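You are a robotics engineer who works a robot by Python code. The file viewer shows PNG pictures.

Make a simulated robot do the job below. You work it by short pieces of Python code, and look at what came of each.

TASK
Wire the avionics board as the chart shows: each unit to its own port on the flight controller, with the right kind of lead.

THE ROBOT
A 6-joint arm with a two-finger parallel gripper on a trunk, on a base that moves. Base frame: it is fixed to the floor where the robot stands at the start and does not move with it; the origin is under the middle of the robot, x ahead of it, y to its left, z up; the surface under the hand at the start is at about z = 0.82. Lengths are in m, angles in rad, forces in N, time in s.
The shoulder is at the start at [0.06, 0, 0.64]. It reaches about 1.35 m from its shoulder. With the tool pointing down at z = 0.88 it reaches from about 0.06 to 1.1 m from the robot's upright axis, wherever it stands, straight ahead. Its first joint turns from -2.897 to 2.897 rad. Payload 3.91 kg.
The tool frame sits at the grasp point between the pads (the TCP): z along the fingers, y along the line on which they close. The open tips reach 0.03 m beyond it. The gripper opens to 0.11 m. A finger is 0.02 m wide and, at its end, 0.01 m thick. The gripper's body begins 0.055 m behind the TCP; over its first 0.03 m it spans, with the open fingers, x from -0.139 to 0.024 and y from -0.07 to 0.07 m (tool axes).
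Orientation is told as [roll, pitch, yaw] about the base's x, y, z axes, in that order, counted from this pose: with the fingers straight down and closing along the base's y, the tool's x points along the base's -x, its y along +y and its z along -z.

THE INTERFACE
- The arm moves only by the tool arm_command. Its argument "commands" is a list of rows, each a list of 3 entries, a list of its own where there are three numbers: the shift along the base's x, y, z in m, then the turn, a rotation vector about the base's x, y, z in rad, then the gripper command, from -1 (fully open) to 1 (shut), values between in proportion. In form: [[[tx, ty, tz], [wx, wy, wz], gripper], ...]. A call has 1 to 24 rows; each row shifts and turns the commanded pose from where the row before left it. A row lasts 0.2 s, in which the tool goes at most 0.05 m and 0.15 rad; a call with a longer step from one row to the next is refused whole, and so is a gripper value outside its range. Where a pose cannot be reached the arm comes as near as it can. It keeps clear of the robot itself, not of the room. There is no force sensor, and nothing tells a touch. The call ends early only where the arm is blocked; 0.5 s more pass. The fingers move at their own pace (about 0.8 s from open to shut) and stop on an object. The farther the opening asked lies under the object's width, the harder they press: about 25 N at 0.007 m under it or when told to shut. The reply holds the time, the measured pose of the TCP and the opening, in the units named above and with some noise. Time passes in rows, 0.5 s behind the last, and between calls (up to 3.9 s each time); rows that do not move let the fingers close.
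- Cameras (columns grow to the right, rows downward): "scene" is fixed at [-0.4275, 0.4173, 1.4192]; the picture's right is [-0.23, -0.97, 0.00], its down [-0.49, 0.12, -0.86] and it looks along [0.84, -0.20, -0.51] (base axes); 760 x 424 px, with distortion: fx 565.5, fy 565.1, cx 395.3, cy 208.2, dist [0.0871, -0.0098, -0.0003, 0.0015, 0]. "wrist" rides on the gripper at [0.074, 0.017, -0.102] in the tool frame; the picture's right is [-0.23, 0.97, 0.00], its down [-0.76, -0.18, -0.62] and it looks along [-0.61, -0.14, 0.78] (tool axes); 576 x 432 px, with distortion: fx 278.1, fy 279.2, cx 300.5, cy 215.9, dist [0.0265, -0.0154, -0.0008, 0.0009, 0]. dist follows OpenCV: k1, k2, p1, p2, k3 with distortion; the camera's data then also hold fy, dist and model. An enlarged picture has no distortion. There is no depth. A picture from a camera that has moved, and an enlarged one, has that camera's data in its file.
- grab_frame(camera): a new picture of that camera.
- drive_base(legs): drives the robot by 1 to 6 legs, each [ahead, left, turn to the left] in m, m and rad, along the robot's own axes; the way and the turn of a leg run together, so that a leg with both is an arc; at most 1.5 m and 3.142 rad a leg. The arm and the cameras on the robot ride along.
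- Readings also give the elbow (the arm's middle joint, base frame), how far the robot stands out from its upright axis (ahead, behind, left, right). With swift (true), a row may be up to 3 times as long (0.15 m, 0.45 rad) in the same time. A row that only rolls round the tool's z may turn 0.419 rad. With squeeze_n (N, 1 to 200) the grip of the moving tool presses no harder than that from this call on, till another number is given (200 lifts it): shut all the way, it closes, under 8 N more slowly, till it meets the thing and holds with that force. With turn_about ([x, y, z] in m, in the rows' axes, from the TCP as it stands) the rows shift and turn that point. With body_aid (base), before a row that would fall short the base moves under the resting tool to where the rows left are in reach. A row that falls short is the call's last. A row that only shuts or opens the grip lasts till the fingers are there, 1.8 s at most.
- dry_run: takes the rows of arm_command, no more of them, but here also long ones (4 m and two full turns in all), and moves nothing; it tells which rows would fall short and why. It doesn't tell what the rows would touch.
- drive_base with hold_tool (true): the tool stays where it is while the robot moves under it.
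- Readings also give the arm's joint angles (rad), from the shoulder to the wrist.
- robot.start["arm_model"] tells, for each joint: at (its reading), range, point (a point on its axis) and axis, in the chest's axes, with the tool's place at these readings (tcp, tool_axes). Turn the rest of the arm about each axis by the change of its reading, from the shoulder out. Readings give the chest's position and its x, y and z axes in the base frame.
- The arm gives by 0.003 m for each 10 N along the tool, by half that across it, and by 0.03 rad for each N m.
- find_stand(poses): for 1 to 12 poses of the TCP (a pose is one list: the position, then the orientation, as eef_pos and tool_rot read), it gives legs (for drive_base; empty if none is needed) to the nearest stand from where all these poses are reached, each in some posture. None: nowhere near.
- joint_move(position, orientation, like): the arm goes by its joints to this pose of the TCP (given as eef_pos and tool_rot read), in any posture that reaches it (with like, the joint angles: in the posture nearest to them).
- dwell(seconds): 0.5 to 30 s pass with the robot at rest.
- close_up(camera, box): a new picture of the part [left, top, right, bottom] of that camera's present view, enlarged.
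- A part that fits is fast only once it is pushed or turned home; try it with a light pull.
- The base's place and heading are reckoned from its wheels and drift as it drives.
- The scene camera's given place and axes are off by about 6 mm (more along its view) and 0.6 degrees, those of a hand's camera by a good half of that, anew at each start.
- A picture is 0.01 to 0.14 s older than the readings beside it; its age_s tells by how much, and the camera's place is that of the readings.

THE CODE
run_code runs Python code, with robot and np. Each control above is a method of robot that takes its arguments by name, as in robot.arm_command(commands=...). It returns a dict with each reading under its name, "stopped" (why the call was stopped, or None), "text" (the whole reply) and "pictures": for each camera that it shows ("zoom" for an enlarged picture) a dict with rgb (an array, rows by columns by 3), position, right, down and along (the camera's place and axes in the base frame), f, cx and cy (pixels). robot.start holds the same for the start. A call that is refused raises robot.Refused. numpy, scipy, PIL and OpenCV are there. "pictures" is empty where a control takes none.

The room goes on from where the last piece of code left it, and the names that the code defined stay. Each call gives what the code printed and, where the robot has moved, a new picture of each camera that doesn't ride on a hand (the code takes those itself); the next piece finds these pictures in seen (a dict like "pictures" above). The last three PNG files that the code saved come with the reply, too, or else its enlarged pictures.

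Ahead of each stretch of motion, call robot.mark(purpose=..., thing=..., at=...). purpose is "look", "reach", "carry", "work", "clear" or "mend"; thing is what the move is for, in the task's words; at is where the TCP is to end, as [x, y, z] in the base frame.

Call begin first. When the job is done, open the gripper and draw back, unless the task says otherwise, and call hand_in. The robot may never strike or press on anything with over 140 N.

Request:
begin()

```text
The code runs in /workdir/runs/start0.
clock: 0.0
eef_pos: [0.4478, -0.1886, 1.1492]
tool_rot: [0.001, 0.0, -0.002]
finger_gap: 0.11
joint angles: [0.456, -0.253, 0.0, 1.669, 0.0, 1.726, -0.454]
elbow: [-0.0346, 0.0476, 1.2263]
robot x, y, heading: [0.0009, 0.0014, -0.002]
stands out: [0.589, 0.305, 0.305, 0.305]
chest position: [0.0609, 0.0005, 0.639]
chest axes: [[1.0, 0.0, -0.0017], [0.0, 1.0, 0.0003], [0.0017, -0.0003, 1.0]]
at 0 s; pictures: scene
```

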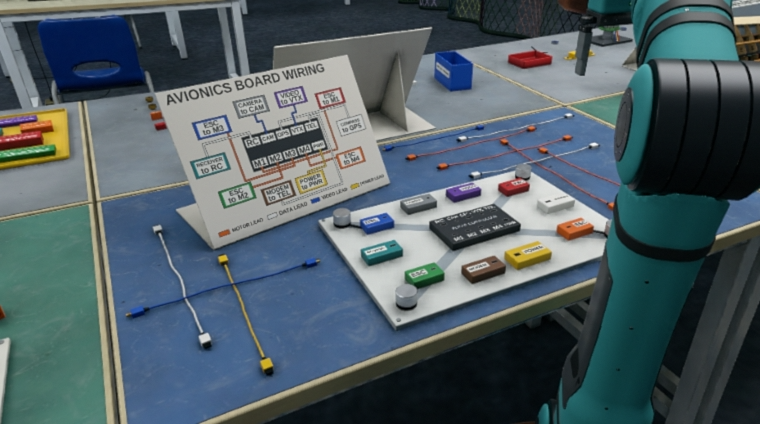

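```python
import numpy as np, cv2, json
from PIL import Image
print(robot.start.keys())
for k,v in robot.start.items():
    if k not in ('pictures',): print(k, v)
print({k:(v if k!='rgb' else v.shape) for k,v in robot.start['pictures']['scene'].items()})
def save(p,name):
    Image.fromarray(p['rgb']).save(name)
r=robot.close_up(camera='scene',box=[150,50,400,250]); save(r['pictures']['zoom'],'a.png'); print(r['text'])
print({k:(v if k!='rgb' else v.shape) for k,v in r['pictures']['zoom'].items()})
r=robot.close_up(camera='scene',box=[310,160,620,335]); save(r['pictures']['zoom'],'b.png')
r=robot.grab_frame(camera='wrist'); save(r['pictures']['wrist'],'c.png'); w0=r['pictures']['wrist']
print({k:(v if k!='rgb' else v.shape) for k,v in w0.items()})
```

```text
dict_keys(['stopped', 'text', 'clock', 'eef_pos', 'tool_rot', 'finger_gap', 'joint angles', 'elbow', 'robot x, y, heading', 'stands out', 'chest position', 'chest axes', 'pictures', 'arm_model'])
stopped None
text clock: 0.0
eef_pos: [0.4478, -0.1886, 1.1492]
tool_rot: [0.001, 0.0, -0.002]
finger_gap: 0.11
joint angles: [0.456, -0.253, 0.0, 1.669, 0.0, 1.726, -0.454]
elbow: [-0.0346, 0.0476, 1.2263]
robot x, y, heading: [0.0009, 0.0014, -0.002]
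stands out: [0.589, 0.305, 0.305, 0.305]
chest position: [0.0609, 0.0005, 0.639]
chest axes: [[1.0, 0.0, -0.0017], [0.0, 1.0, 0.0003], [0.0017, -0.0003, 1.0]]
clock 0.0
eef_pos [0.4478, -0.1886, 1.1492]
tool_rot [0.001, 0.0, -0.002]
finger_gap 0.11
joint angles [0.456, -0.253, 0.0, 1.669, 0.0, 1.726, -0.454]
elbow [-0.0346, 0.0476, 1.2263]
robot x, y, heading [0.0009, 0.0014, -0.002]
stands out [0.589, 0.305, 0.305, 0.305]
chest position [0.0609, 0.0005, 0.639]
chest axes [[1.0, 0.0, -0.0017], [0.0, 1.0, 0.0003], [0.0017, -0.0003, 1.0]]
arm_model {'at': [0.45466, -0.2536, 0.0, 1.66819, 0.00052, 1.72596, -0.45448], 'range': [[-2.86234, 2.86234], [-1.46608, 2.05949], [0.0, 0.0], [0.03491, 2.56563], [-2.86234, 2.86234], [-2.00713, 2.00713], [-3.00197, 3.00197]], 'point': [[-0.0008, 0.0002, -0.1494], [-0.0011, 0.0002, 0.0006], [-0.0414, 0.0199, 0.1727], [-0.0954, 0.0461, 0.5859], [0.0534, -0.0267, 0.6591], [0.3835, -0.1881, 0.7176], [0.3837, -0.1881, 0.6476]], 'axis': [[0.0017, -0.0003, -1.0], [0.4392, 0.8984, 0.0004], [0.0, 0.0, 0.0], [0.4392, 0.8984, 0.0004], [0.8872, -0.4338, 0.1572], [0.4391, 0.8984, 0.0009], [0.0029, -0.0004, -1.0]], 'slides': [False, False, False, False, False, False, False], 'tcp': [0.3841, -0.1882, 0.5126], 'tool_axes': [[-1.0, 0.0001, -0.0029], [0.0001, 1.0, -0.0004], [0.0029, -0.0004, -1.0]]}
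{'position': array([-0.4275,  0.4173,  1.4192]), 'right': array([-0.2321, -0.9727,  0.    ]), 'down': array([-0.4941,  0.1179, -0.8613]), 'along': array([ 0.8378, -0.1999, -0.508 ]), 'f': 565.5, 'cx': 395.3, 'cy': 208.2, 'fy': 565.1, 'dist': array([ 0.0871, -0.0098, -0.0003,  0.0015,  0.    ]), 'model': 'radial', 'age_s': 0.128, 'rgb': (424, 760, 3)}
2.12 times; it has an f, cx and cy of its own
{'position': array([-0.4275,  0.4173,  1.4192]), 'right': array([-0.2321, -0.9727,  0.    ]), 'down': array([-0.4941,  0.1179, -0.8613]), 'along': array([ 0.8378, -0.1999, -0.508 ]), 'f': 1197.6, 'cx': 631.1, 'cy': 332.8, 'age_s': 0.128, 'rgb': (422, 760, 3)}
{'position': array([ 0.3733, -0.1717,  1.2526]), 'right': array([ 2.280e-01,  9.736e-01, -3.000e-04]), 'down': array([ 0.7605, -0.1779,  0.6245]), 'along': array([ 0.6081, -0.1426, -0.781 ]), 'f': 278.1, 'cx': 300.5, 'cy': 215.9, 'fy': 279.2, 'dist': array([ 0.0265, -0.0154, -0.0008,  0.0009,  0.    ]), 'model': 'radial', 'age_s': 0.032, 'rgb': (432, 576, 3)}
at 0 s; pictures: a.png, b.png, c.png
```

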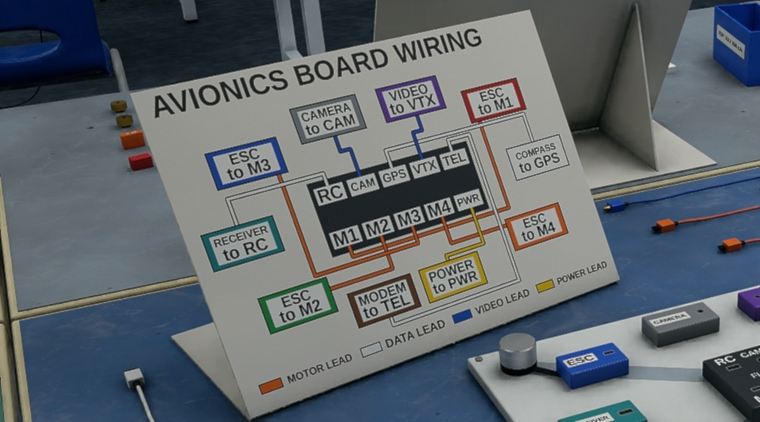

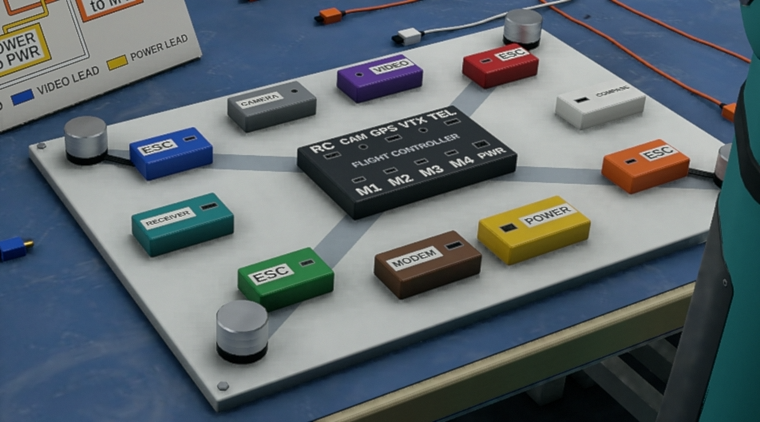

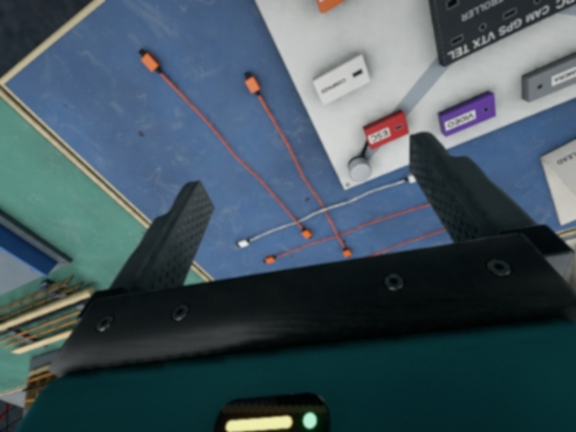

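```python
def zoom(cam,box,name=None):
    r=robot.close_up(camera=cam,box=[int(b) for b in box]); p=r['pictures']['zoom']
    if name: save(p,name)
    return p
z1=zoom('scene',[110,215,340,385],'a.png')
z2=zoom('scene',[370,100,630,230],'b.png')
z3=zoom('scene',[420,190,545,260],'c.png')
```

```text
at 0 s; pictures: a.png, b.png, c.png
```

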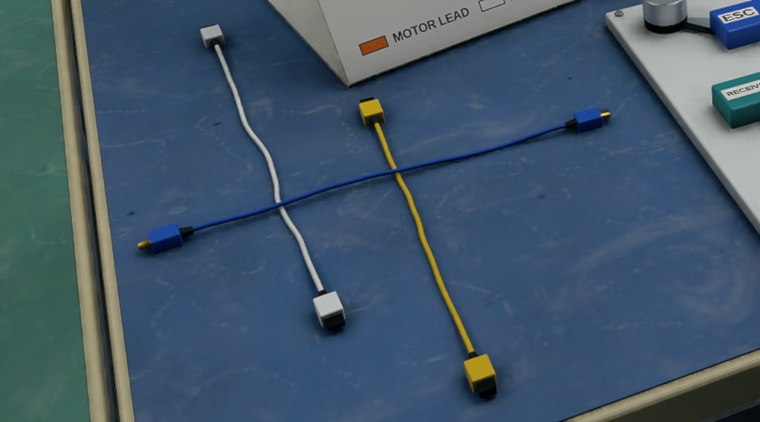

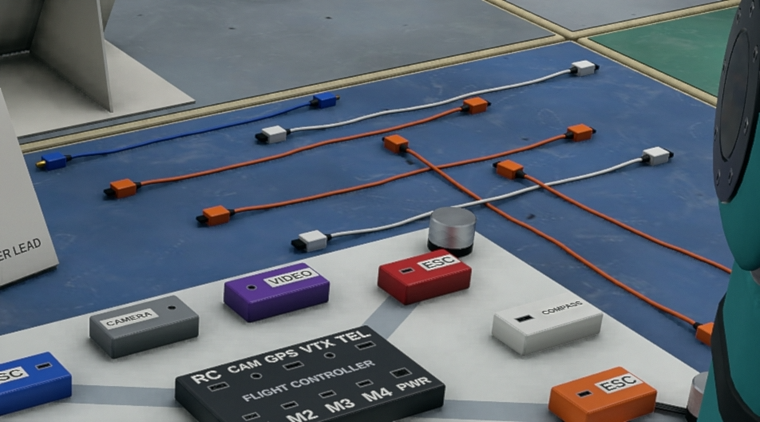

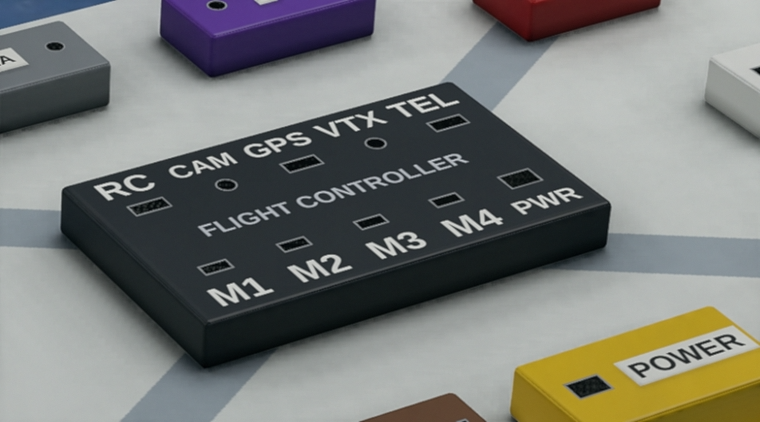

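```python
def ray(p,u,v):
    fx=p['f']; fy=p.get('fy',fx)
    if 'dist' in p and p['dist'] is not None:
        K=np.array([[fx,0,p['cx']],[0,fy,p['cy']],[0,0,1]])
        x,y=cv2.undistortPoints(np.array([[[u,v]]],float),K,np.array(p['dist'],float))[0,0]
    else: x=(u-p['cx'])/fx; y=(v-p['cy'])/fy
    d=np.array(p['along'])+x*np.array(p['right'])+y*np.array(p['down'])
    return np.array(p['position'],float), d/np.linalg.norm(d)
def onz(p,u,v,z):
    o,d=ray(p,u,v); return o+d*(z-o[2])/d[2]
def proj(p,X):
    X=np.atleast_2d(X)-np.array(p['position'])
    zc=X@p['along']; x=X@p['right']/zc; y=X@p['down']/zc
    if 'dist' in p and p['dist'] is not None:
        k1,k2,p1,p2,k3=p['dist']; r2=x*x+y*y; c=1+k1*r2+k2*r2*r2+k3*r2**3
        x,y=x*c+2*p1*x*y+p2*(r2+2*x*x), y*c+p1*(r2+2*y*y)+2*p2*x*y
    return np.stack([p['f']*x+p['cx'],p.get('fy',p['f'])*y+p['cy']],-1)
def ortho(p,x0,x1,y0,y1,z,res):
    xs=np.arange(x1,x0,-res); ys=np.arange(y1,y0,-res)
    XX,YY=np.meshgrid(xs,ys,indexing='ij')
    uv=proj(p,np.stack([XX.ravel(),YY.ravel(),np.full(XX.size,z)],-1)).reshape(XX.shape+(2,)).astype(np.float32)
    return cv2.remap(p['rgb'],uv[...,0],uv[...,1],cv2.INTER_CUBIC)
def grid(img,x1,y1,res,step=0.1):
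    img=img.copy(); H,W=img.shape[:2]
    for x in np.arange(np.floor(x1/step)*step,x1-H*res,-step):
        r=int(round((x1-x)/res)); cv2.line(img,(0,r),(10,r),(255,255,0),1); cv2.putText(img,'%.2f'%x,(12,r+4),0,0.4,(255,255,0),1)
    for y in np.arange(np.floor(y1/step)*step,y1-W*res,-step):
        c=int(round((y1-y)/res)); cv2.line(img,(c,0),(c,10),(255,255,0),1); cv2.putText(img,'%.2f'%y,(c-15,24),0,0.4,(255,255,0),1)
    return img
S0=robot.start['pictures']['scene']
im=ortho(S0,0.2,1.1,-0.7,0.8,0.82,0.00125); Image.fromarray(grid(im,1.1,0.8,0.00125)).save('a.png')
im=ortho(w0,0.2,1.1,-0.7,0.8,0.82,0.00125); Image.fromarray(grid(im,1.1,0.8,0.00125)).save('b.png')
```

```text
at 0 s; pictures: a.png, b.png
```

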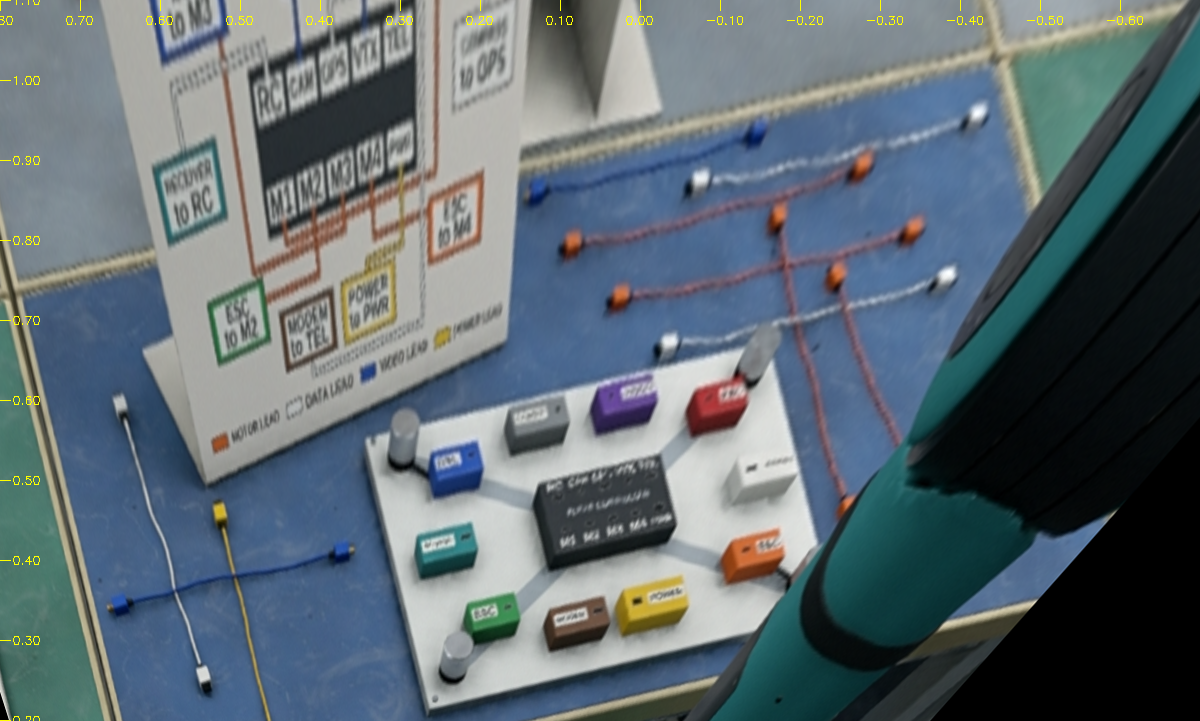

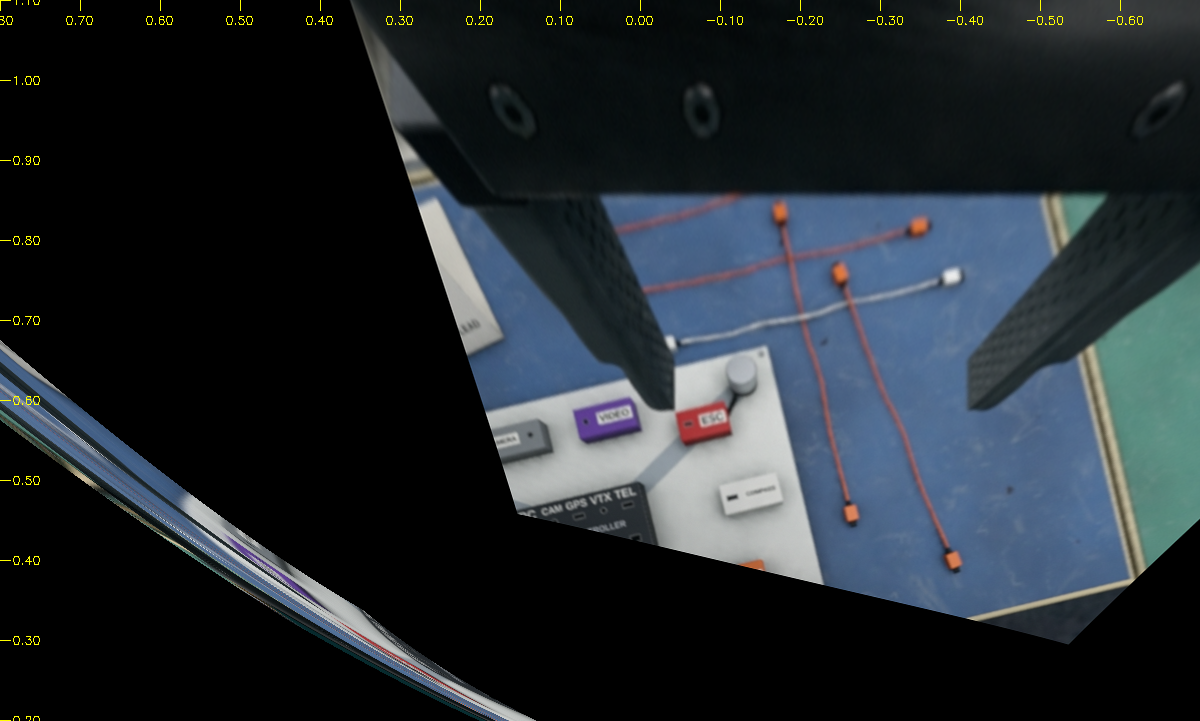

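```python
z1=zoom('scene',[535,0,680,100],'a.png')
z2=zoom('wrist',[120,35,280,115],'b.png')
z3=zoom('wrist',[420,0,576,100],'c.png')
```

```text
at 0 s; pictures: a.png, b.png, c.png
```

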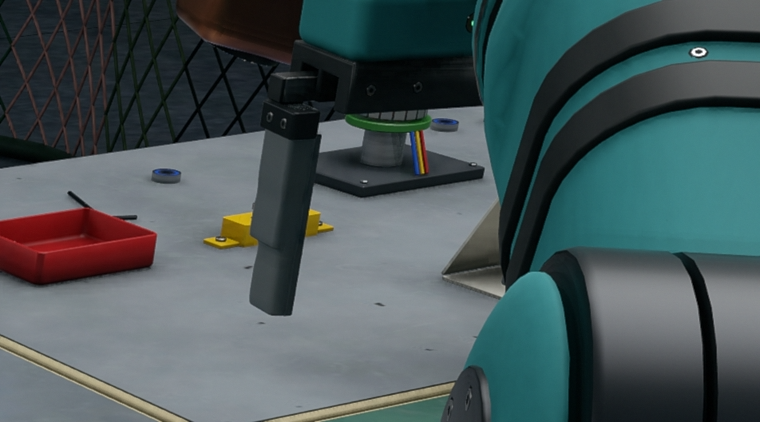

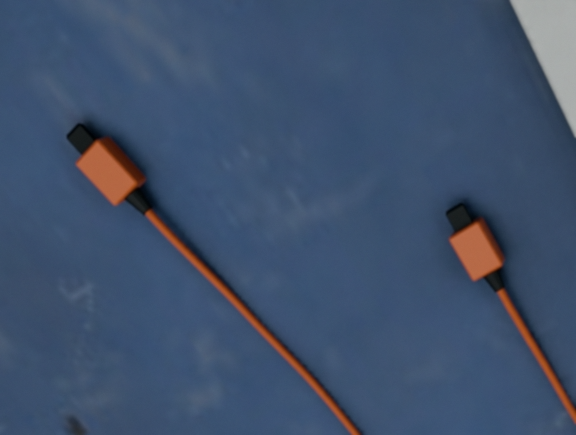

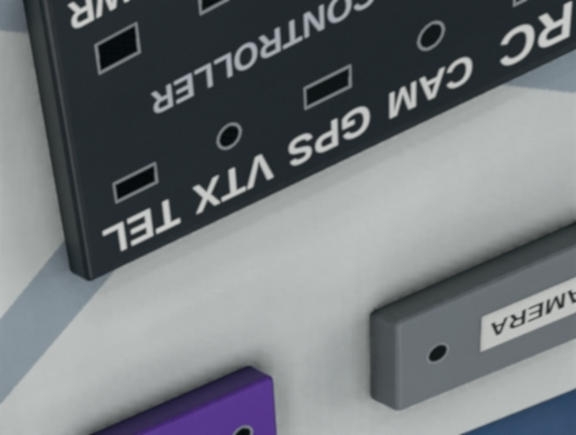

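```python
z4=zoom('scene',[185,320,295,382],'a.png')
z5=zoom('scene',[110,285,200,335],'b.png')
z6=zoom('scene',[395,140,505,200],'c.png')
```

```text
at 0 s; pictures: a.png, b.png, c.png
```

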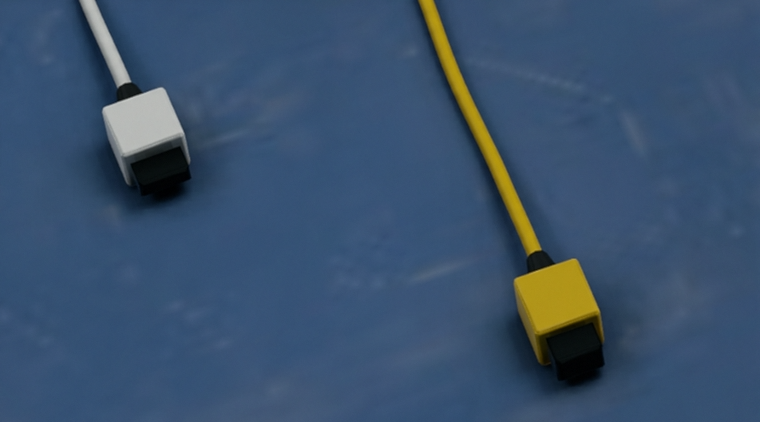

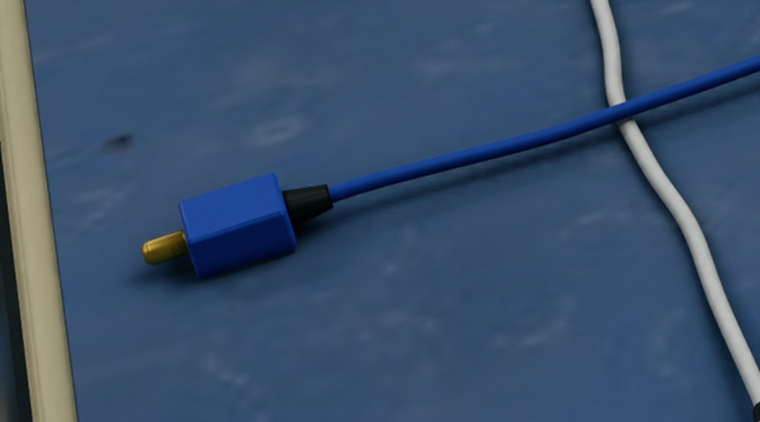

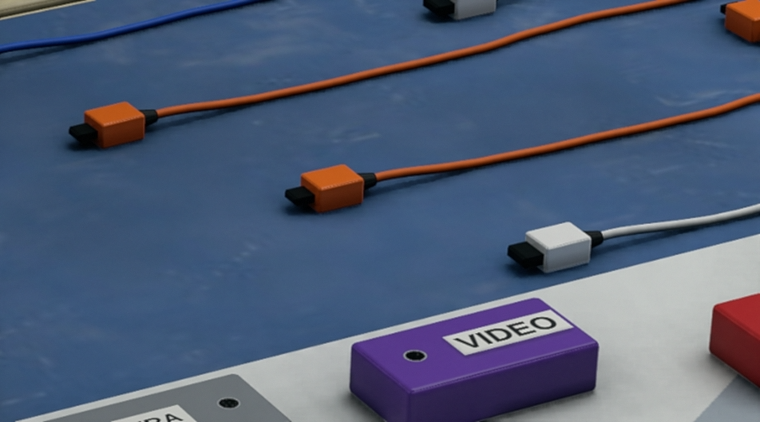

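```python
def orthoc(p,c,ang,z,w,h,res):
    # view centred at c; picture up = direction ang (rad, about z)
    up=np.array([np.cos(ang),np.sin(ang)]); rt=np.array([np.sin(ang),-np.cos(ang)])
    W=int(w/res);H=int(h/res)
    a=(np.arange(W)-W/2)*res; b=-(np.arange(H)-H/2)*res
    B,A=np.meshgrid(b,a,indexing='ij')
    XY=np.array(c[:2])+A[...,None]*rt+B[...,None]*up
    uv=proj(p,np.concatenate([XY.reshape(-1,2),np.full((W*H,1),z)],1)).reshape(H,W,2).astype(np.float32)
    return cv2.remap(p['rgb'],uv[...,0],uv[...,1],cv2.INTER_CUBIC)
def tri(obs):
    A=np.zeros((3,3));b=np.zeros(3)
    for p,u,v in obs:
        o,d=ray(p,u,v); M=np.eye(3)-np.outer(d,d); A+=M; b+=M@o
    X=np.linalg.solve(A,b)
    return X,[np.linalg.norm((np.eye(3)-np.outer(ray(p,u,v)[1],ray(p,u,v)[1]))@(X-ray(p,u,v)[0])) for p,u,v in obs]
zs=zoom('scene',[420,190,545,260])
print('TEL',tri([(zs,448,122),(z3,135,182)]))
print('VTX',tri([(zs,375,143),(z3,229,135)]))
print('GPS',tri([(zs,302,163),(z3,328,87)]))
print('CAM',tri([(zs,226,184),(z3,431,36)]))
print('PWR',tri([(zs,520,178),(z3,118,48)]))
print('camera',tri([(zs,55,46),(z3,437,353)]))
a=orthoc(z3,onz(z3,229,135,0.85),0.23,0.85,0.12,0.12,0.0002)
b=orthoc(z2,onz(z2,478,248,0.832),0.23,0.832,0.06,0.06,0.0001)
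Image.fromarray(np.hstack([a,b])).save('a.png')
for u,v in [(149,206),(226,184),(302,163),(375,143),(448,122),(215,267),(294,244),(371,221),(446,199),(520,178)]: print(onz(zs,u,v,0.85))
```

```text
TEL (array([0.46417046, 0.00492794, 0.84630334]), [np.float64(0.00013915680497909728), np.float64(0.000139156804979004)])
VTX (array([0.45711673, 0.03330517, 0.84649379]), [np.float64(7.446356876869995e-05), np.float64(7.446356876862399e-05)])
GPS (array([0.45022657, 0.06129722, 0.84724563]), [np.float64(0.0004971596841109678), np.float64(0.0004971596841109694)])
CAM (array([0.44342858, 0.08943522, 0.84752882]), [np.float64(0.0006037348877050857), np.float64(0.0006037348877049036)])
PWR (array([ 0.42507332, -0.00413613,  0.84666316]), [np.float64(0.00042259097888016554), np.float64(0.0004225909788802075)])
camera (array([0.54478116, 0.11724015, 0.84697469]), [np.float64(0.001680480182905569), np.float64(0.0016804801829054079)])
[0.43199392 0.11838303 0.85      ]
[0.43884892 0.09064622 0.85      ]
[0.44534282 0.06283895 0.85      ]
[0.45160515 0.03562938 0.85      ]
[0.45859093 0.00764057 0.85      ]
[0.39392604 0.10941001 0.85      ]
[0.40059088 0.08157772 0.85      ]
[0.40754497 0.05374796 0.85      ]
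[0.41424083 0.02614444 0.85      ]
[ 0.42058676 -0.0014952   0.85      ]
at 0 s; pictures: a.png
```

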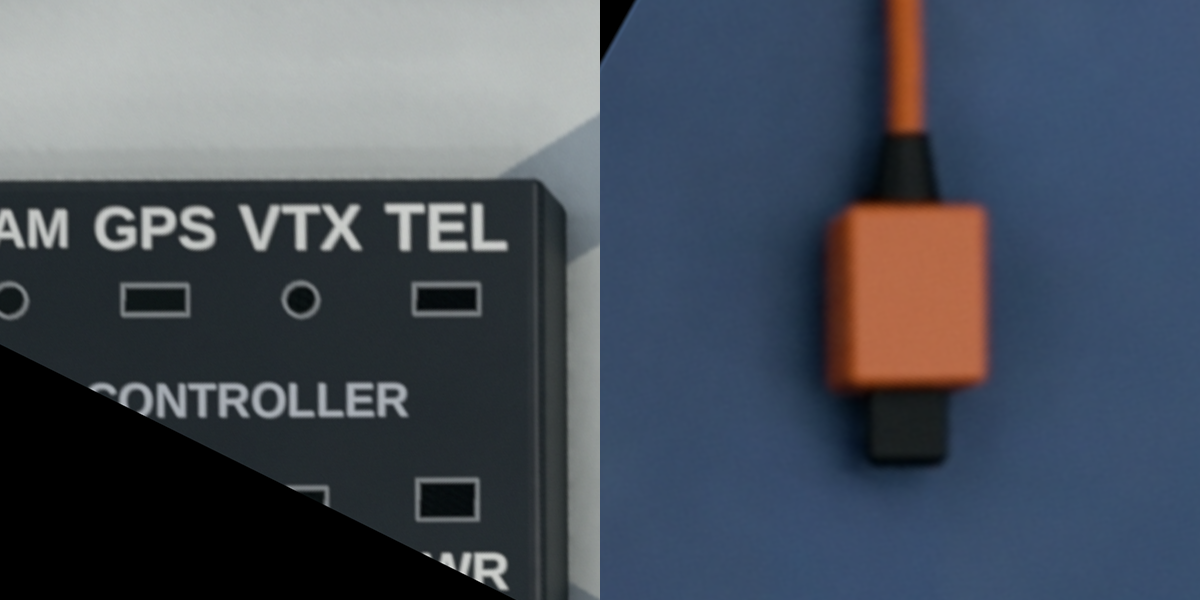

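```python
import time, os
print(os.cpu_count())
def mosaic(cam,base,box,k=5):
    # undistorted high-res virtual picture built from close-ups
    H,W=base['rgb'].shape[:2]; tw,th=W//k,H//k
    tiles=[]
    xs=np.linspace(box[0],box[2]-tw,max(1,int(np.ceil((box[2]-box[0]-tw)/(tw*0.85)))+1))
    ys=np.linspace(box[1],box[3]-th,max(1,int(np.ceil((box[3]-box[1]-th)/(th*0.85)))+1))
    for y in ys:
        for x in xs: tiles.append(zoom(cam,[x,y,x+tw,y+th]))
    return tiles
t=time.time(); TS0=mosaic('scene',S0,[110,90,640,390]); print(len(TS0),time.time()-t)
def orthoT(tiles,c,ang,z,w,h,res):
    up=np.array([np.cos(ang),np.sin(ang)]); rt=np.array([np.sin(ang),-np.cos(ang)])
    W=int(w/res);H=int(h/res)
    a=(np.arange(W)-W/2)*res; b=-(np.arange(H)-H/2)*res
    B,A=np.meshgrid(b,a,indexing='ij')
    XY=np.array(c[:2])+A[...,None]*rt+B[...,None]*up
    P=np.concatenate([XY.reshape(-1,2),np.full((W*H,1),z)],1)
    out=np.zeros((H,W,3),np.uint8); best=np.zeros((H,W))
    for p in tiles:
        uv=proj(p,P).reshape(H,W,2).astype(np.float32); hh,ww=p['rgb'].shape[:2]
        m=np.minimum(np.minimum(uv[...,0],ww-1-uv[...,0]),np.minimum(uv[...,1],hh-1-uv[...,1]))
        m[((P-p['position'])@p['along']).reshape(H,W)<=0]=-1
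        sel=m>best
        if sel.any():
            out[sel]=cv2.remap(p['rgb'],uv[...,0],uv[...,1],cv2.INTER_LINEAR)[sel]; best[sel]=m[sel]
    return out
ANG=0.236; V=np.array([np.cos(ANG),np.sin(ANG),0]); U=np.array([np.sin(ANG),-np.cos(ANG),0]); O=np.array([0.431,0.056,0])
def b2w(u,v,z): return O+u*U+v*V+np.array([0,0,z])
def w2b(X): X=np.asarray(X)-O; return np.array([X@U,X@V,X[...,2]]).T
def boardview(tiles,u0,u1,v0,v1,z,res,step=0.05):
    im=orthoT(tiles,b2w((u0+u1)/2,(v0+v1)/2,0),ANG,z,u1-u0,v1-v0,res)
    for u in np.arange(np.ceil(u0/step)*step,u1,step):
        c=int(round((u-u0)/res)); cv2.line(im,(c,0),(c,8),(255,255,0),1); cv2.putText(im,'%d'%round(u*1000),(c-12,20),0,0.35,(255,255,0),1)
    for v in np.arange(np.ceil(v0/step)*step,v1,step):
        r=int(round((v1-v)/res)); cv2.line(im,(0,r),(8,r),(255,255,0),1); cv2.putText(im,'%d'%round(v*1000),(10,r+4),0,0.35,(255,255,0),1)
    return im
Image.fromarray(boardview(TS0,-0.7,0.65,-0.25,0.5,0.826,0.001)).save('a.png')
Image.fromarray(boardview(TS0,-0.28,0.28,-0.2,0.2,0.847,0.0005)).save('b.png')
```

```text
2
20 13.23948359489441
at 0 s; pictures: a.png, b.png
```

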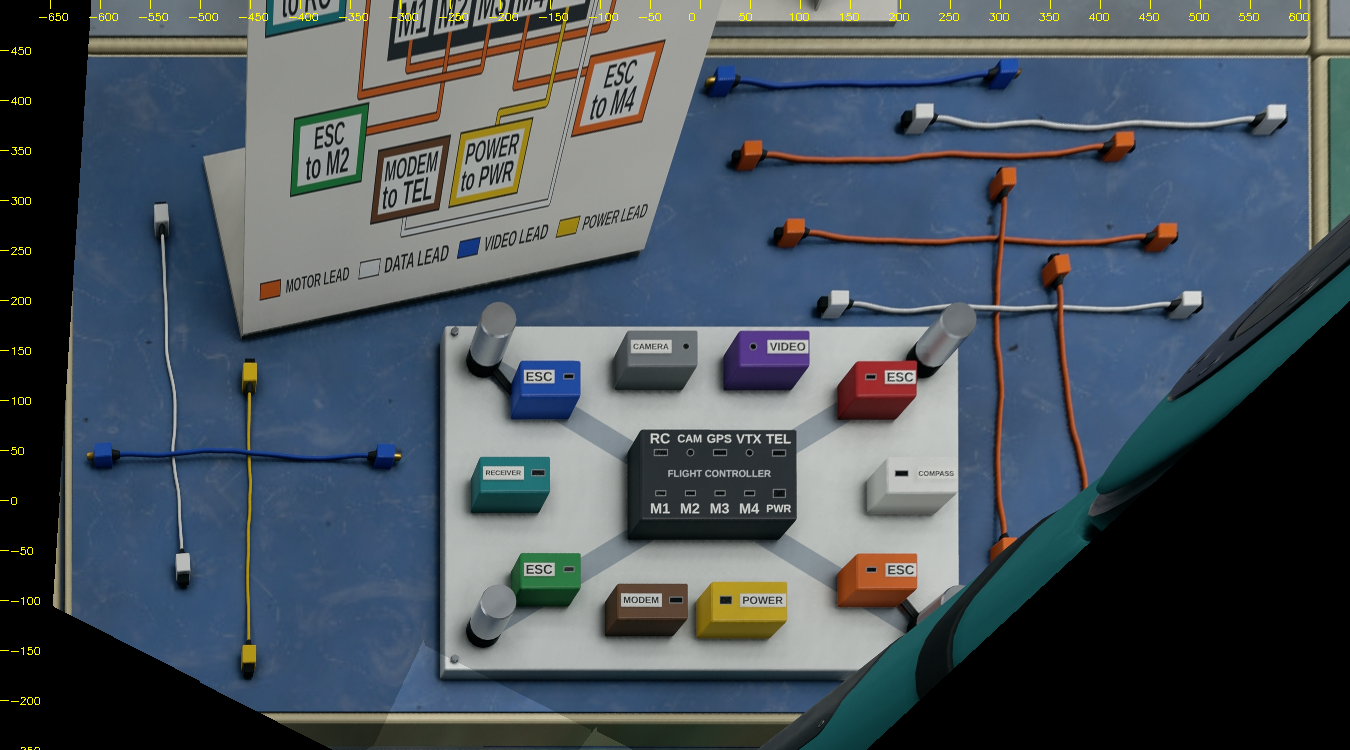

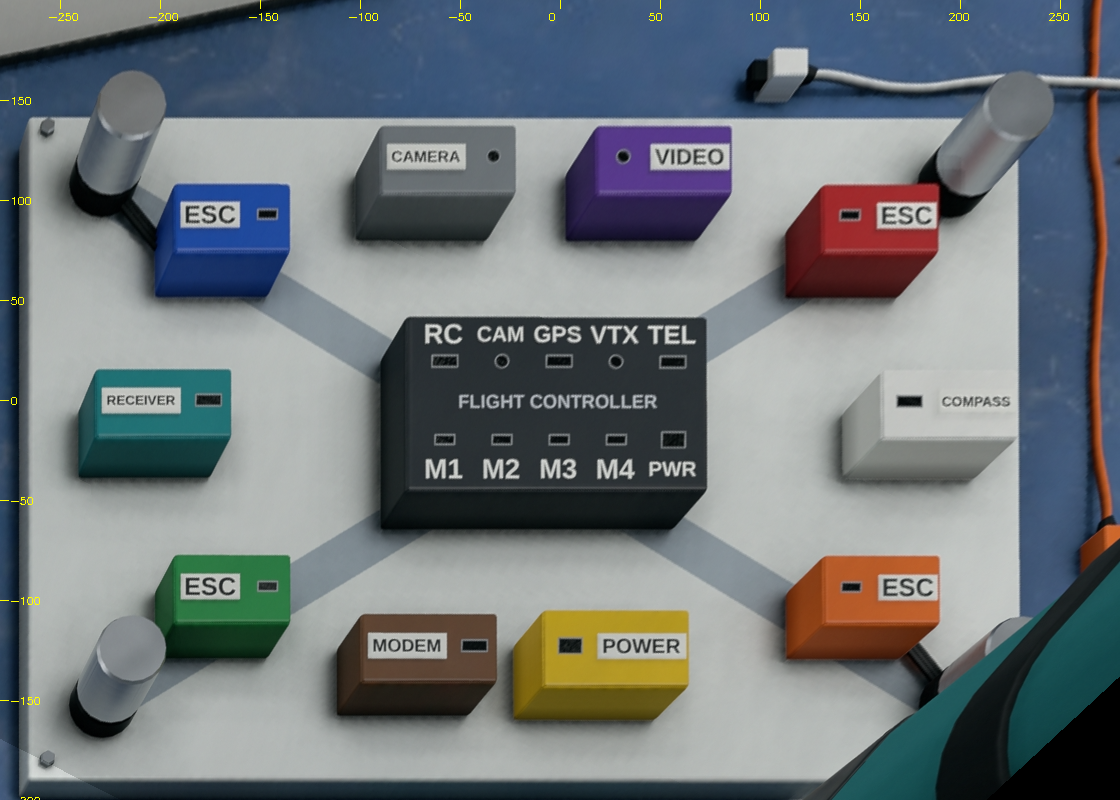

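```python
from scipy.spatial.transform import Rotation as Rot
from scipy.optimize import least_squares
R0=np.diag([-1.,1,-1])
def rpy2R(r): return Rot.from_euler('xyz',r).as_matrix()@R0
def R2rpy(R): return Rot.from_matrix(R@R0.T).as_euler('xyz')
def rv(v): return Rot.from_rotvec(v).as_matrix()
def lg(R): return Rot.from_matrix(R).as_rotvec()
AM=robot.start['arm_model']
Q0=np.array(AM['at']); QR=np.array(AM['range']); JP=np.array(AM['point']); JA=np.array(AM['axis'])
TA=np.array(AM['tool_axes']).T; TCP0=np.array(AM['tcp'])
CH={'p':np.array(robot.start['chest position']),'R':np.array(robot.start['chest axes']).T}
def fk(q,ch=None,full=False):
    ch=ch or CH
    R=np.eye(3); t=np.zeros(3); pts=[]
    for i in range(7):
        pts.append(ch['R']@(R@JP[i]+t)+ch['p'])
        if i==2: continue
        Ri=rv(JA[i]/np.linalg.norm(JA[i])*(q[i]-Q0[i])); t=R@(JP[i]-Ri@JP[i])+t; R=R@Ri
    p=ch['R']@(R@TCP0+t)+ch['p']; Rt=ch['R']@R@TA
    return (p,Rt,np.array(pts)) if full else (p,Rt)
IDX=[0,1,3,4,5,6]
def ik(p,R,q0,ch=None):
    q=np.array(q0,float)
    for it in range(60):
        pp,RR=fk(q,ch); e=np.r_[p-pp,0.3*lg(R@RR.T)]
        if np.linalg.norm(e)<1e-5: break
        J=np.zeros((6,6))
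        for k,i in enumerate(IDX):
            q2=q.copy(); q2[i]+=1e-4; p2,R2=fk(q2,ch); J[:,k]=np.r_[p2-pp,0.3*lg(R2@RR.T)]/1e-4
        dq=J.T@np.linalg.solve(J@J.T+1e-5*np.eye(6),e); dq*=min(1,0.4/np.abs(dq).max()); q[IDX]+=dq
    return q,np.linalg.norm(e)
print(fk(Q0,full=True))
for i in range(4):
    r=robot.grab_frame(camera='wrist'); p=r['pictures']['wrist']; print(r.keys() if i==0 else '',p['position'],p['along'],p['right'],r['text'])
Z=np.array([0,0,1.])
def toolR(zdir_h,tilt,camlow):
    # zdir_h: horizontal unit vector toward which the fingers point; tilt from vertical; camlow: camera on the lower side
    h=np.array(zdir_h,float); h/=np.linalg.norm(h)
    z=h*np.sin(tilt)-Z*np.cos(tilt); x=-(h*np.cos(tilt)+Z*np.sin(tilt))
    if not camlow: x=-x
    return np.stack([x,np.cross(z,x),z],1)
def show(name,p,R,q0=Q0,ch=None):
    q,e=ik(p,R,q0,ch); ok=np.all((q>=QR[:,0]-1e-6)&(q<=QR[:,1]+1e-6))
    print(name,np.round(q,2),'err %.4f'%e,'OK' if ok else 'LIMIT'); return q
d=np.radians
show('blueL right',b2w(-.335,.045,.847),toolR(U,d(52),True))
show('CAM ins lean +v',b2w(-.029,.035,.88),toolR(-V,d(38),False))
show('CAM ins lean +u',b2w(-.015,.02,.88),toolR(-U,d(38),False))
show('CAM ins lean -u',b2w(-.045,.02,.88),toolR(U,d(38),False))
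show('POWER ins lean +v',b2w(0.005,-.107,.88),toolR(-V,d(38),False))
show('green ins lean +v',b2w(-0.146,-.08,.88),toolR(-V,d(38),False))
show('video ins lean +v',b2w(0.03,.137,.88),toolR(-V,d(45),False))
show('D far',b2w(.357,.212,.847),toolR(V,d(52),True))
show('D near',b2w(.41,-.115,.847),toolR(-V,d(52),True),[0.8,0,0,1.8,0,1.5,-2.5])
show('blue R left',b2w(.04,.42,.847),toolR(-U,d(52),True))
show('white far left',b2w(.24,.382,.847),toolR(-U,d(52),True))
```

```text
(array([ 0.44587142, -0.18785378,  1.15089057]), array([[-1.00000493e+00,  9.93200000e-05,  1.20000000e-03],
       [ 1.00870000e-04,  1.00000012e+00, -1.00000000e-04],
       [-1.19997000e-03, -1.00170000e-04, -1.00000505e+00]]), array([[ 5.98460200e-02,  7.44820000e-04,  4.89601420e-01],
       [ 5.98010200e-02,  6.99820000e-04,  6.39601930e-01],
       [ 1.97935900e-02,  2.03481900e-02,  8.11776350e-01],
       [-3.35039700e-02,  4.64242300e-02,  1.22507601e+00],
       [ 1.15420470e-01, -2.63977300e-02,  1.29800121e+00],
       [ 4.45619920e-01, -1.87815280e-01,  1.35589162e+00],
       [ 4.45700920e-01, -1.87794280e-01,  1.28589128e+00]]))
dict_keys(['stopped', 'text', 'taken', 'pictures']) [ 0.3733 -0.1717  1.2526] [ 0.6081 -0.1426 -0.781 ] [ 2.280e-01  9.736e-01 -3.000e-04] taken
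 [ 0.3733 -0.1717  1.2526] [ 0.6081 -0.1426 -0.781 ] [ 2.280e-01  9.736e-01 -3.000e-04] taken
 [ 0.3733 -0.1717  1.2526] [ 0.6081 -0.1426 -0.781 ] [ 2.280e-01  9.736e-01 -3.000e-04] taken
 [ 0.3733 -0.1717  1.2526] [ 0.6081 -0.1426 -0.781 ] [ 2.280e-01  9.736e-01 -3.000e-04] taken
blueL right [-1.07  0.15  0.    1.97 -0.57  1.75  2.52] err 0.0000 OK
CAM ins lean +v [-0.23 -0.04  0.    2.06 -0.    1.79 -0.01] err 0.0000 OK
CAM ins lean +u [ 0.12 -0.24  0.    2.24  0.62  1.44  1.04] err 0.0000 OK
CAM ins lean -u [-0.57 -0.25  0.    2.24 -0.63  1.43 -1.05] err 0.0000 OK
POWER ins lean +v [-0.14 -0.29  0.    2.28 -0.06  1.81 -0.09] err 0.0000 OK
green ins lean +v [-0.5  -0.22  0.    2.22  0.16  1.78  0.24] err 0.0000 OK
video ins lean +v [-0.14  0.17  0.    1.84 -0.07  1.91 -0.09] err 0.0000 OK
D far [ 0.51  0.07  0.    2.06  1.2   0.61 -1.64] err 0.0000 OK
D near [ 0.58  0.13  0.    2.   -0.62  1.71 -3.81] err 0.0000 LIMIT
blue R left [ 0.05  0.47  0.    1.52  0.86  1.53 -2.06] err 0.0000 OK
white far left [ 0.29  0.54  0.    1.4   0.76  1.72 -2.18] err 0.0000 OK
at 0 s; pictures: none, as the robot has not moved
```

```python
from scipy.interpolate import PchipInterpolator, CubicSpline
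from scipy.spatial.transform import Slerp
ST={'p':np.array(robot.start['eef_pos'],float),'R':rpy2R([0,0,0]),'g':-1.0,'last':robot.start}
def gcmd(gap): return float(np.clip(1-2*gap/0.11,-1,1))
def plan(wps,vmax=0.04,wmax=0.13,ease=True,p0=None,R0_=None):
    P=[ST['p'] if p0 is None else p0]+[np.array(w[0],float) for w in wps]; Rs=[ST['R'] if R0_ is None else R0_]+[w[1] for w in wps]
    vm=[w[2] if len(w)>2 else vmax for w in wps]
    seg=[max(np.linalg.norm(P[i+1]-P[i])/vmax,np.linalg.norm(lg(Rs[i+1]@Rs[i].T))/wmax,1e-3) for i in range(len(wps))]
    t=np.r_[0,np.cumsum(seg)]
    fp=PchipInterpolator(t,np.array(P)) if len(P)>2 else (lambda s: P[0]+(P[1]-P[0])*(np.asarray(s)[...,None]/t[-1]))
    fr=Slerp(t,Rot.from_matrix(np.array(Rs)))
    s=np.linspace(0,t[-1],2001); pp=fp(s); rr=fr(np.clip(s,0,t[-1]))
    vs=np.array(vm)[np.clip(np.searchsorted(t,s[1:]-1e-9)-1,0,len(vm)-1)]
    c=np.maximum(np.linalg.norm(np.diff(pp,axis=0),axis=1)/vs,(rr[1:]*rr[:-1].inv()).magnitude()/wmax)+1e-9
    c=np.r_[0,np.cumsum(c)]; L=c[-1]
    n=max(1,int(np.ceil(L-1e-4+(1.0 if ease and L>2 else 0))))
    w=np.ones(n)
    if ease and L>2: w[0]=0.55; w[-1]=0.45
    cc=np.cumsum(w)/w.sum()*L; ss=np.clip(np.interp(cc,c,s),0,t[-1])
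    return [(np.array(fp(x)),fr(x).as_matrix()) for x in ss]
def rows_of(poses,g):
    p,R=ST['p'],ST['R']; rows=[]
    for i,(p2,R2) in enumerate(poses):
        gi=g[i] if hasattr(g,'__len__') else g
        rows.append([[float(x) for x in p2-p],[float(x) for x in lg(R2@R.T)],float(gi)]); p,R=p2,R2
    return rows
def checkq(poses,q=None):
    q=np.array(ST['last']['joint angles'],float) if q is None else q; qs=[]
    for p,R in poses:
        q,e=ik(p,R,q); qs.append(q)
        if e>1e-3: print('IK err',e)
    qs=np.array(qs); m=np.minimum(qs-QR[:,0],QR[:,1]-qs)[:,IDX].min(0)
    return qs,m
def status(r):
    print('t',r['clock'],'b',np.round(w2b(np.array(r['eef_pos']))*1000,1),'dp',np.round((np.array(r['eef_pos'])-ST['p'])*1000,1),'dR',np.round(lg(rpy2R(r['tool_rot'])@ST['R'].T),3),'gap',r['finger_gap'],'q',r['joint angles'],'stopped',r['stopped'])
def run(poses,g=None,**kw):
    g=ST['g'] if g is None else g
    for i in range(0,len(poses),24):
        ch=poses[i:i+24]; gg=g[i:i+24] if hasattr(g,'__len__') else g
        r=robot.arm_command(commands=rows_of(ch,gg),**kw); ST['last']=r
        ST['p'],ST['R']=ch[-1]; ST['g']=gg[-1] if hasattr(gg,'__len__') else gg
        if r['stopped']:
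            status(r); print(r['text']); ST['p']=np.array(r['eef_pos']); ST['R']=rpy2R(r['tool_rot']); raise RuntimeError('stopped')
    status(r); return r
def go(wps,g=None,vmax=0.04,wmax=0.13,**kw):
    poses=plan(wps,vmax,wmax); qs,m=checkq(poses)
    if m.min()<0.01: raise RuntimeError('joint limit %s'%np.round(m,2))
    return run(poses,g,**kw)
def Rz(a): return rv([0,0,a])
VIEWS=[]
def snap(box=None,k=4):
    w=robot.grab_frame(camera='wrist')['pictures']['wrist']
    v={'base':w,'cmd':(ST['p'].copy(),ST['R'].copy()),'read':{k_:x for k_,x in ST['last'].items() if k_!='pictures'},'tiles':mosaic('wrist',w,box,k) if box else []}
    VIEWS.append(v); return v
v0=snap([280,0,576,220],4)
robot.mark(purpose='reach',thing='video lead (left), plug nearest the board',at=[float(x) for x in b2w(-.335,.045,.847)])
r=go([(b2w(0.0,-0.11,1.10),Rz(d(-12))@R0)],g=gcmd(0.04)); print(r['text']); print(r['pictures'].keys())
v1=snap([60,0,576,260],4); save(v1['base'],'a.png')
```

```text
t 2.2 b [ 1.0000e-01 -1.0990e+02  1.1023e+03] dp [ 0.2 -0.1  2.3] dR [ 0.003 -0.001  0.001] gap 0.0398 q [-0.112, -0.545, 0.0, 1.95, 0.0, 1.737, 0.319] stopped None
clock: 2.2
eef_pos: [0.3242, 0.0302, 1.1023]
tool_rot: [0.003, 0.0, -0.208]
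finger_gap: 0.0398
joint angles: [-0.112, -0.545, 0.0, 1.95, 0.0, 1.737, 0.319]
elbow: [-0.2038, -0.0312, 1.1692]
joints allow a turn about the tool's z of: [2.618, -3.316]
robot x, y, heading: [0.0009, 0.0014, -0.002]
stands out: [0.472, 0.305, 0.305, 0.305]
chest position: [0.0603, 0.0005, 0.6392]
chest axes: [[1.0, 0.0, -0.0004], [0.0, 1.0, 0.0001], [0.0004, -0.0001, 1.0]]
dict_keys([])
at 2 s; pictures: scene, a.png
```

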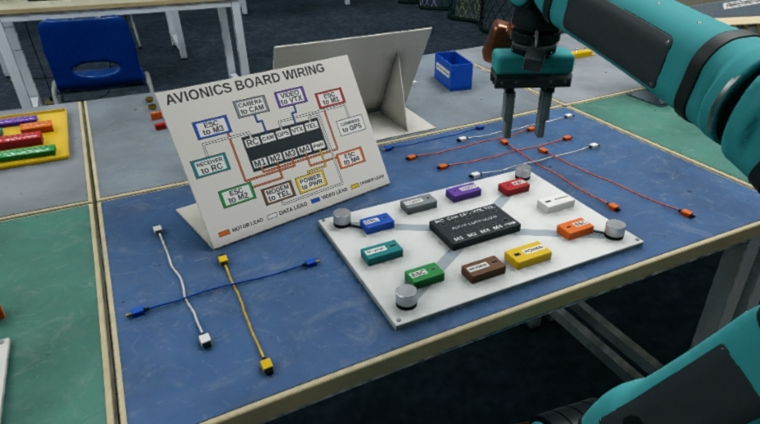

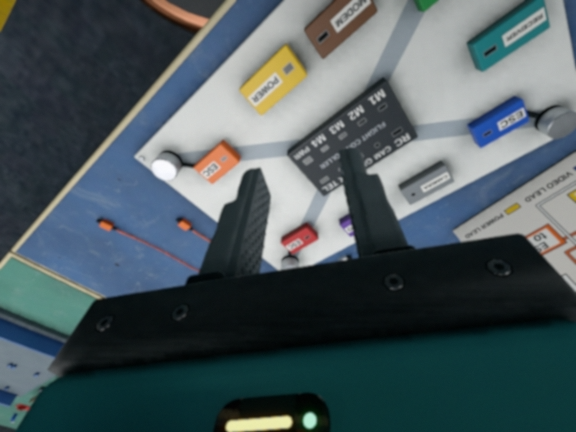

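```python
zg1=zoom('scene',[440,0,680,145],'a.png')
zf1=zoom('wrist',[170,130,430,325],'b.png')
def camT(p,r=None):
    Rc=np.stack([p['right'],p['down'],p['along']],1); u,s,vt=np.linalg.svd(Rc); return u@vt,np.array(p['position'])
Rc0,pc0=camT(w0); Rc1,pc1=camT(v1['base'])
print(R0.T@Rc0, R0.T@(pc0-np.array(robot.start['eef_pos'])))
R1=v1['cmd'][1]; print(R1.T@Rc1, R1.T@(pc1-v1['cmd'][0]), R1.T@(pc1-np.array(v1['read']['eef_pos'])))
print(v1['tiles'][0]['position'],pc1)
```

```text
[[-2.27998435e-01 -7.60467643e-01 -6.08034274e-01]
 [ 9.73661457e-01 -1.77894061e-01 -1.42608097e-01]
 [ 2.83157356e-04 -6.24533960e-01  7.80997601e-01]] [ 0.0745  0.0169 -0.1034]
[[-0.22598491 -0.76235148 -0.6064248 ]
 [ 0.97412967 -0.17780482 -0.13948776]
 [-0.00148655 -0.62225852  0.7828104 ]] [ 0.07463268  0.01564456 -0.1039    ] [ 0.07479699  0.01569173 -0.1016    ]
[0.2543 0.0611 1.2039] [0.2543 0.0611 1.2039]
at 2 s; pictures: a.png, b.png
```

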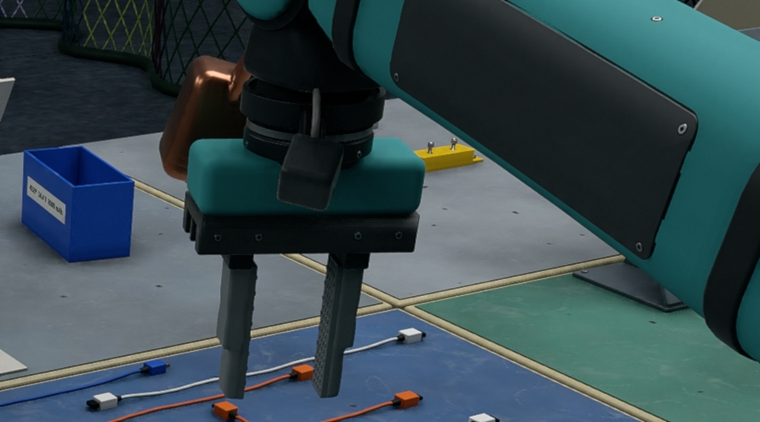

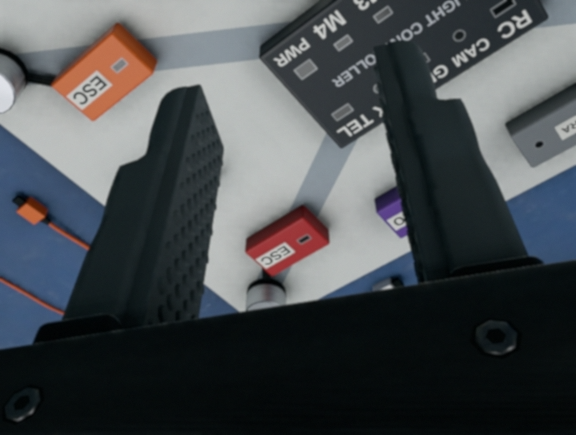

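```python
def Rt(heading,tilt):
    # heading: angle (deg, board frame; 0=+v, positive to the left) of the tool's -x side; tilt>0: camera side low, fingers toward heading
    h=Rz(d(heading))@V
    return toolR(h,d(tilt),True) if tilt>=0 else toolR(-h,d(-tilt),False)
print(np.round(Rt(-13.5,0),2), np.round(Rt(-13.5,-1),2))
r=go([(b2w(-0.26,-0.03,1.04),Rt(-70,0))])
v2=snap([100,0,576,260],4); save(v2['base'],'a.png')
zg2=zoom('scene',[230,0,530,200],'b.png')
```

```text
[[-1. -0.  0.]
 [-0.  1.  0.]
 [-0.  0. -1.]] [[-1.   -0.   -0.02]
 [-0.    1.   -0.  ]
 [ 0.02 -0.   -1.  ]]
t 4.5 b [-259.2  -29.  1040. ] dp [ 1.2 -0.6  0. ] dR [-0.     0.002 -0.002] gap 0.0398 q [-0.824, -0.309, 0.0, 1.915, 0.0, 1.538, 1.812] stopped None
at 4 s; pictures: scene, a.png, b.png
```

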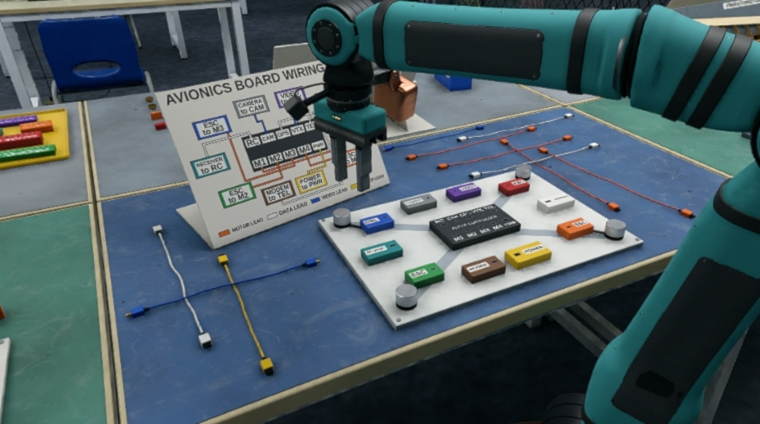

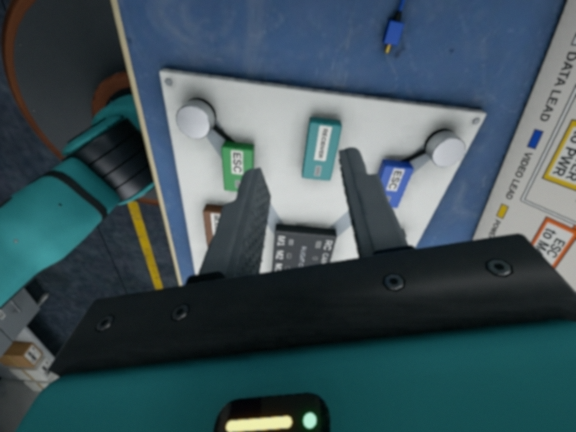

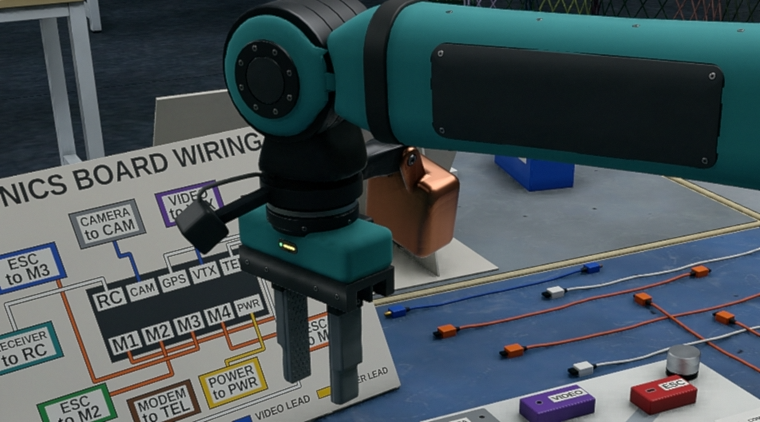

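```python
zg3=zoom('scene',[270,55,440,150])
def toolproj(p,Xt,pose):
    return proj(p,pose[0]+np.atleast_2d(Xt)@pose[1].T)
def drawbox(im,p,pose,lo,hi,col=(255,255,0),Rl=np.eye(3),t=np.zeros(3),s=1):
    C=np.array([[x,y,z] for x in (lo[0],hi[0]) for y in (lo[1],hi[1]) for z in (lo[2],hi[2])])@Rl.T+t
    uv=(toolproj(p,C,pose)+0.5)*s-0.5
    for i in range(8):
        for b in (1,2,4):
            if i&b==0: cv2.line(im,tuple(np.round(uv[i]*16).astype(int)),tuple(np.round(uv[i|b]*16).astype(int)),col,1,cv2.LINE_AA,4)
def pose_of(v): return (np.array(v['read']['eef_pos']),rpy2R(v['read']['tool_rot']))
outs=[]
for z,v in ((zg1,v1),(zg2,v2),(zg3,v2)):
    im=cv2.resize(z['rgb'],None,fx=1.6,fy=1.6,interpolation=cv2.INTER_CUBIC); im=np.clip(255*(im/255.)**0.7,0,255).astype(np.uint8)
    ps=pose_of(v)
    for sg in (1,-1): drawbox(im,z,ps,[-.01,sg*.02,0],[.01,sg*.03,.03],s=1.6)
    drawbox(im,z,ps,[-.024,-.07,-.085],[.024,.07,-.055],s=1.6)
    c=(toolproj(z,[0.074,0.017,-0.102],ps)[0]*1.6).astype(int); cv2.circle(im,tuple(c),3,(255,0,0),-1)
    outs.append(im)
for im,n in zip(outs,'abc'): Image.fromarray(im).save(n+'.png')
```

```text
at 4 s; pictures: a.png, b.png, c.png
```

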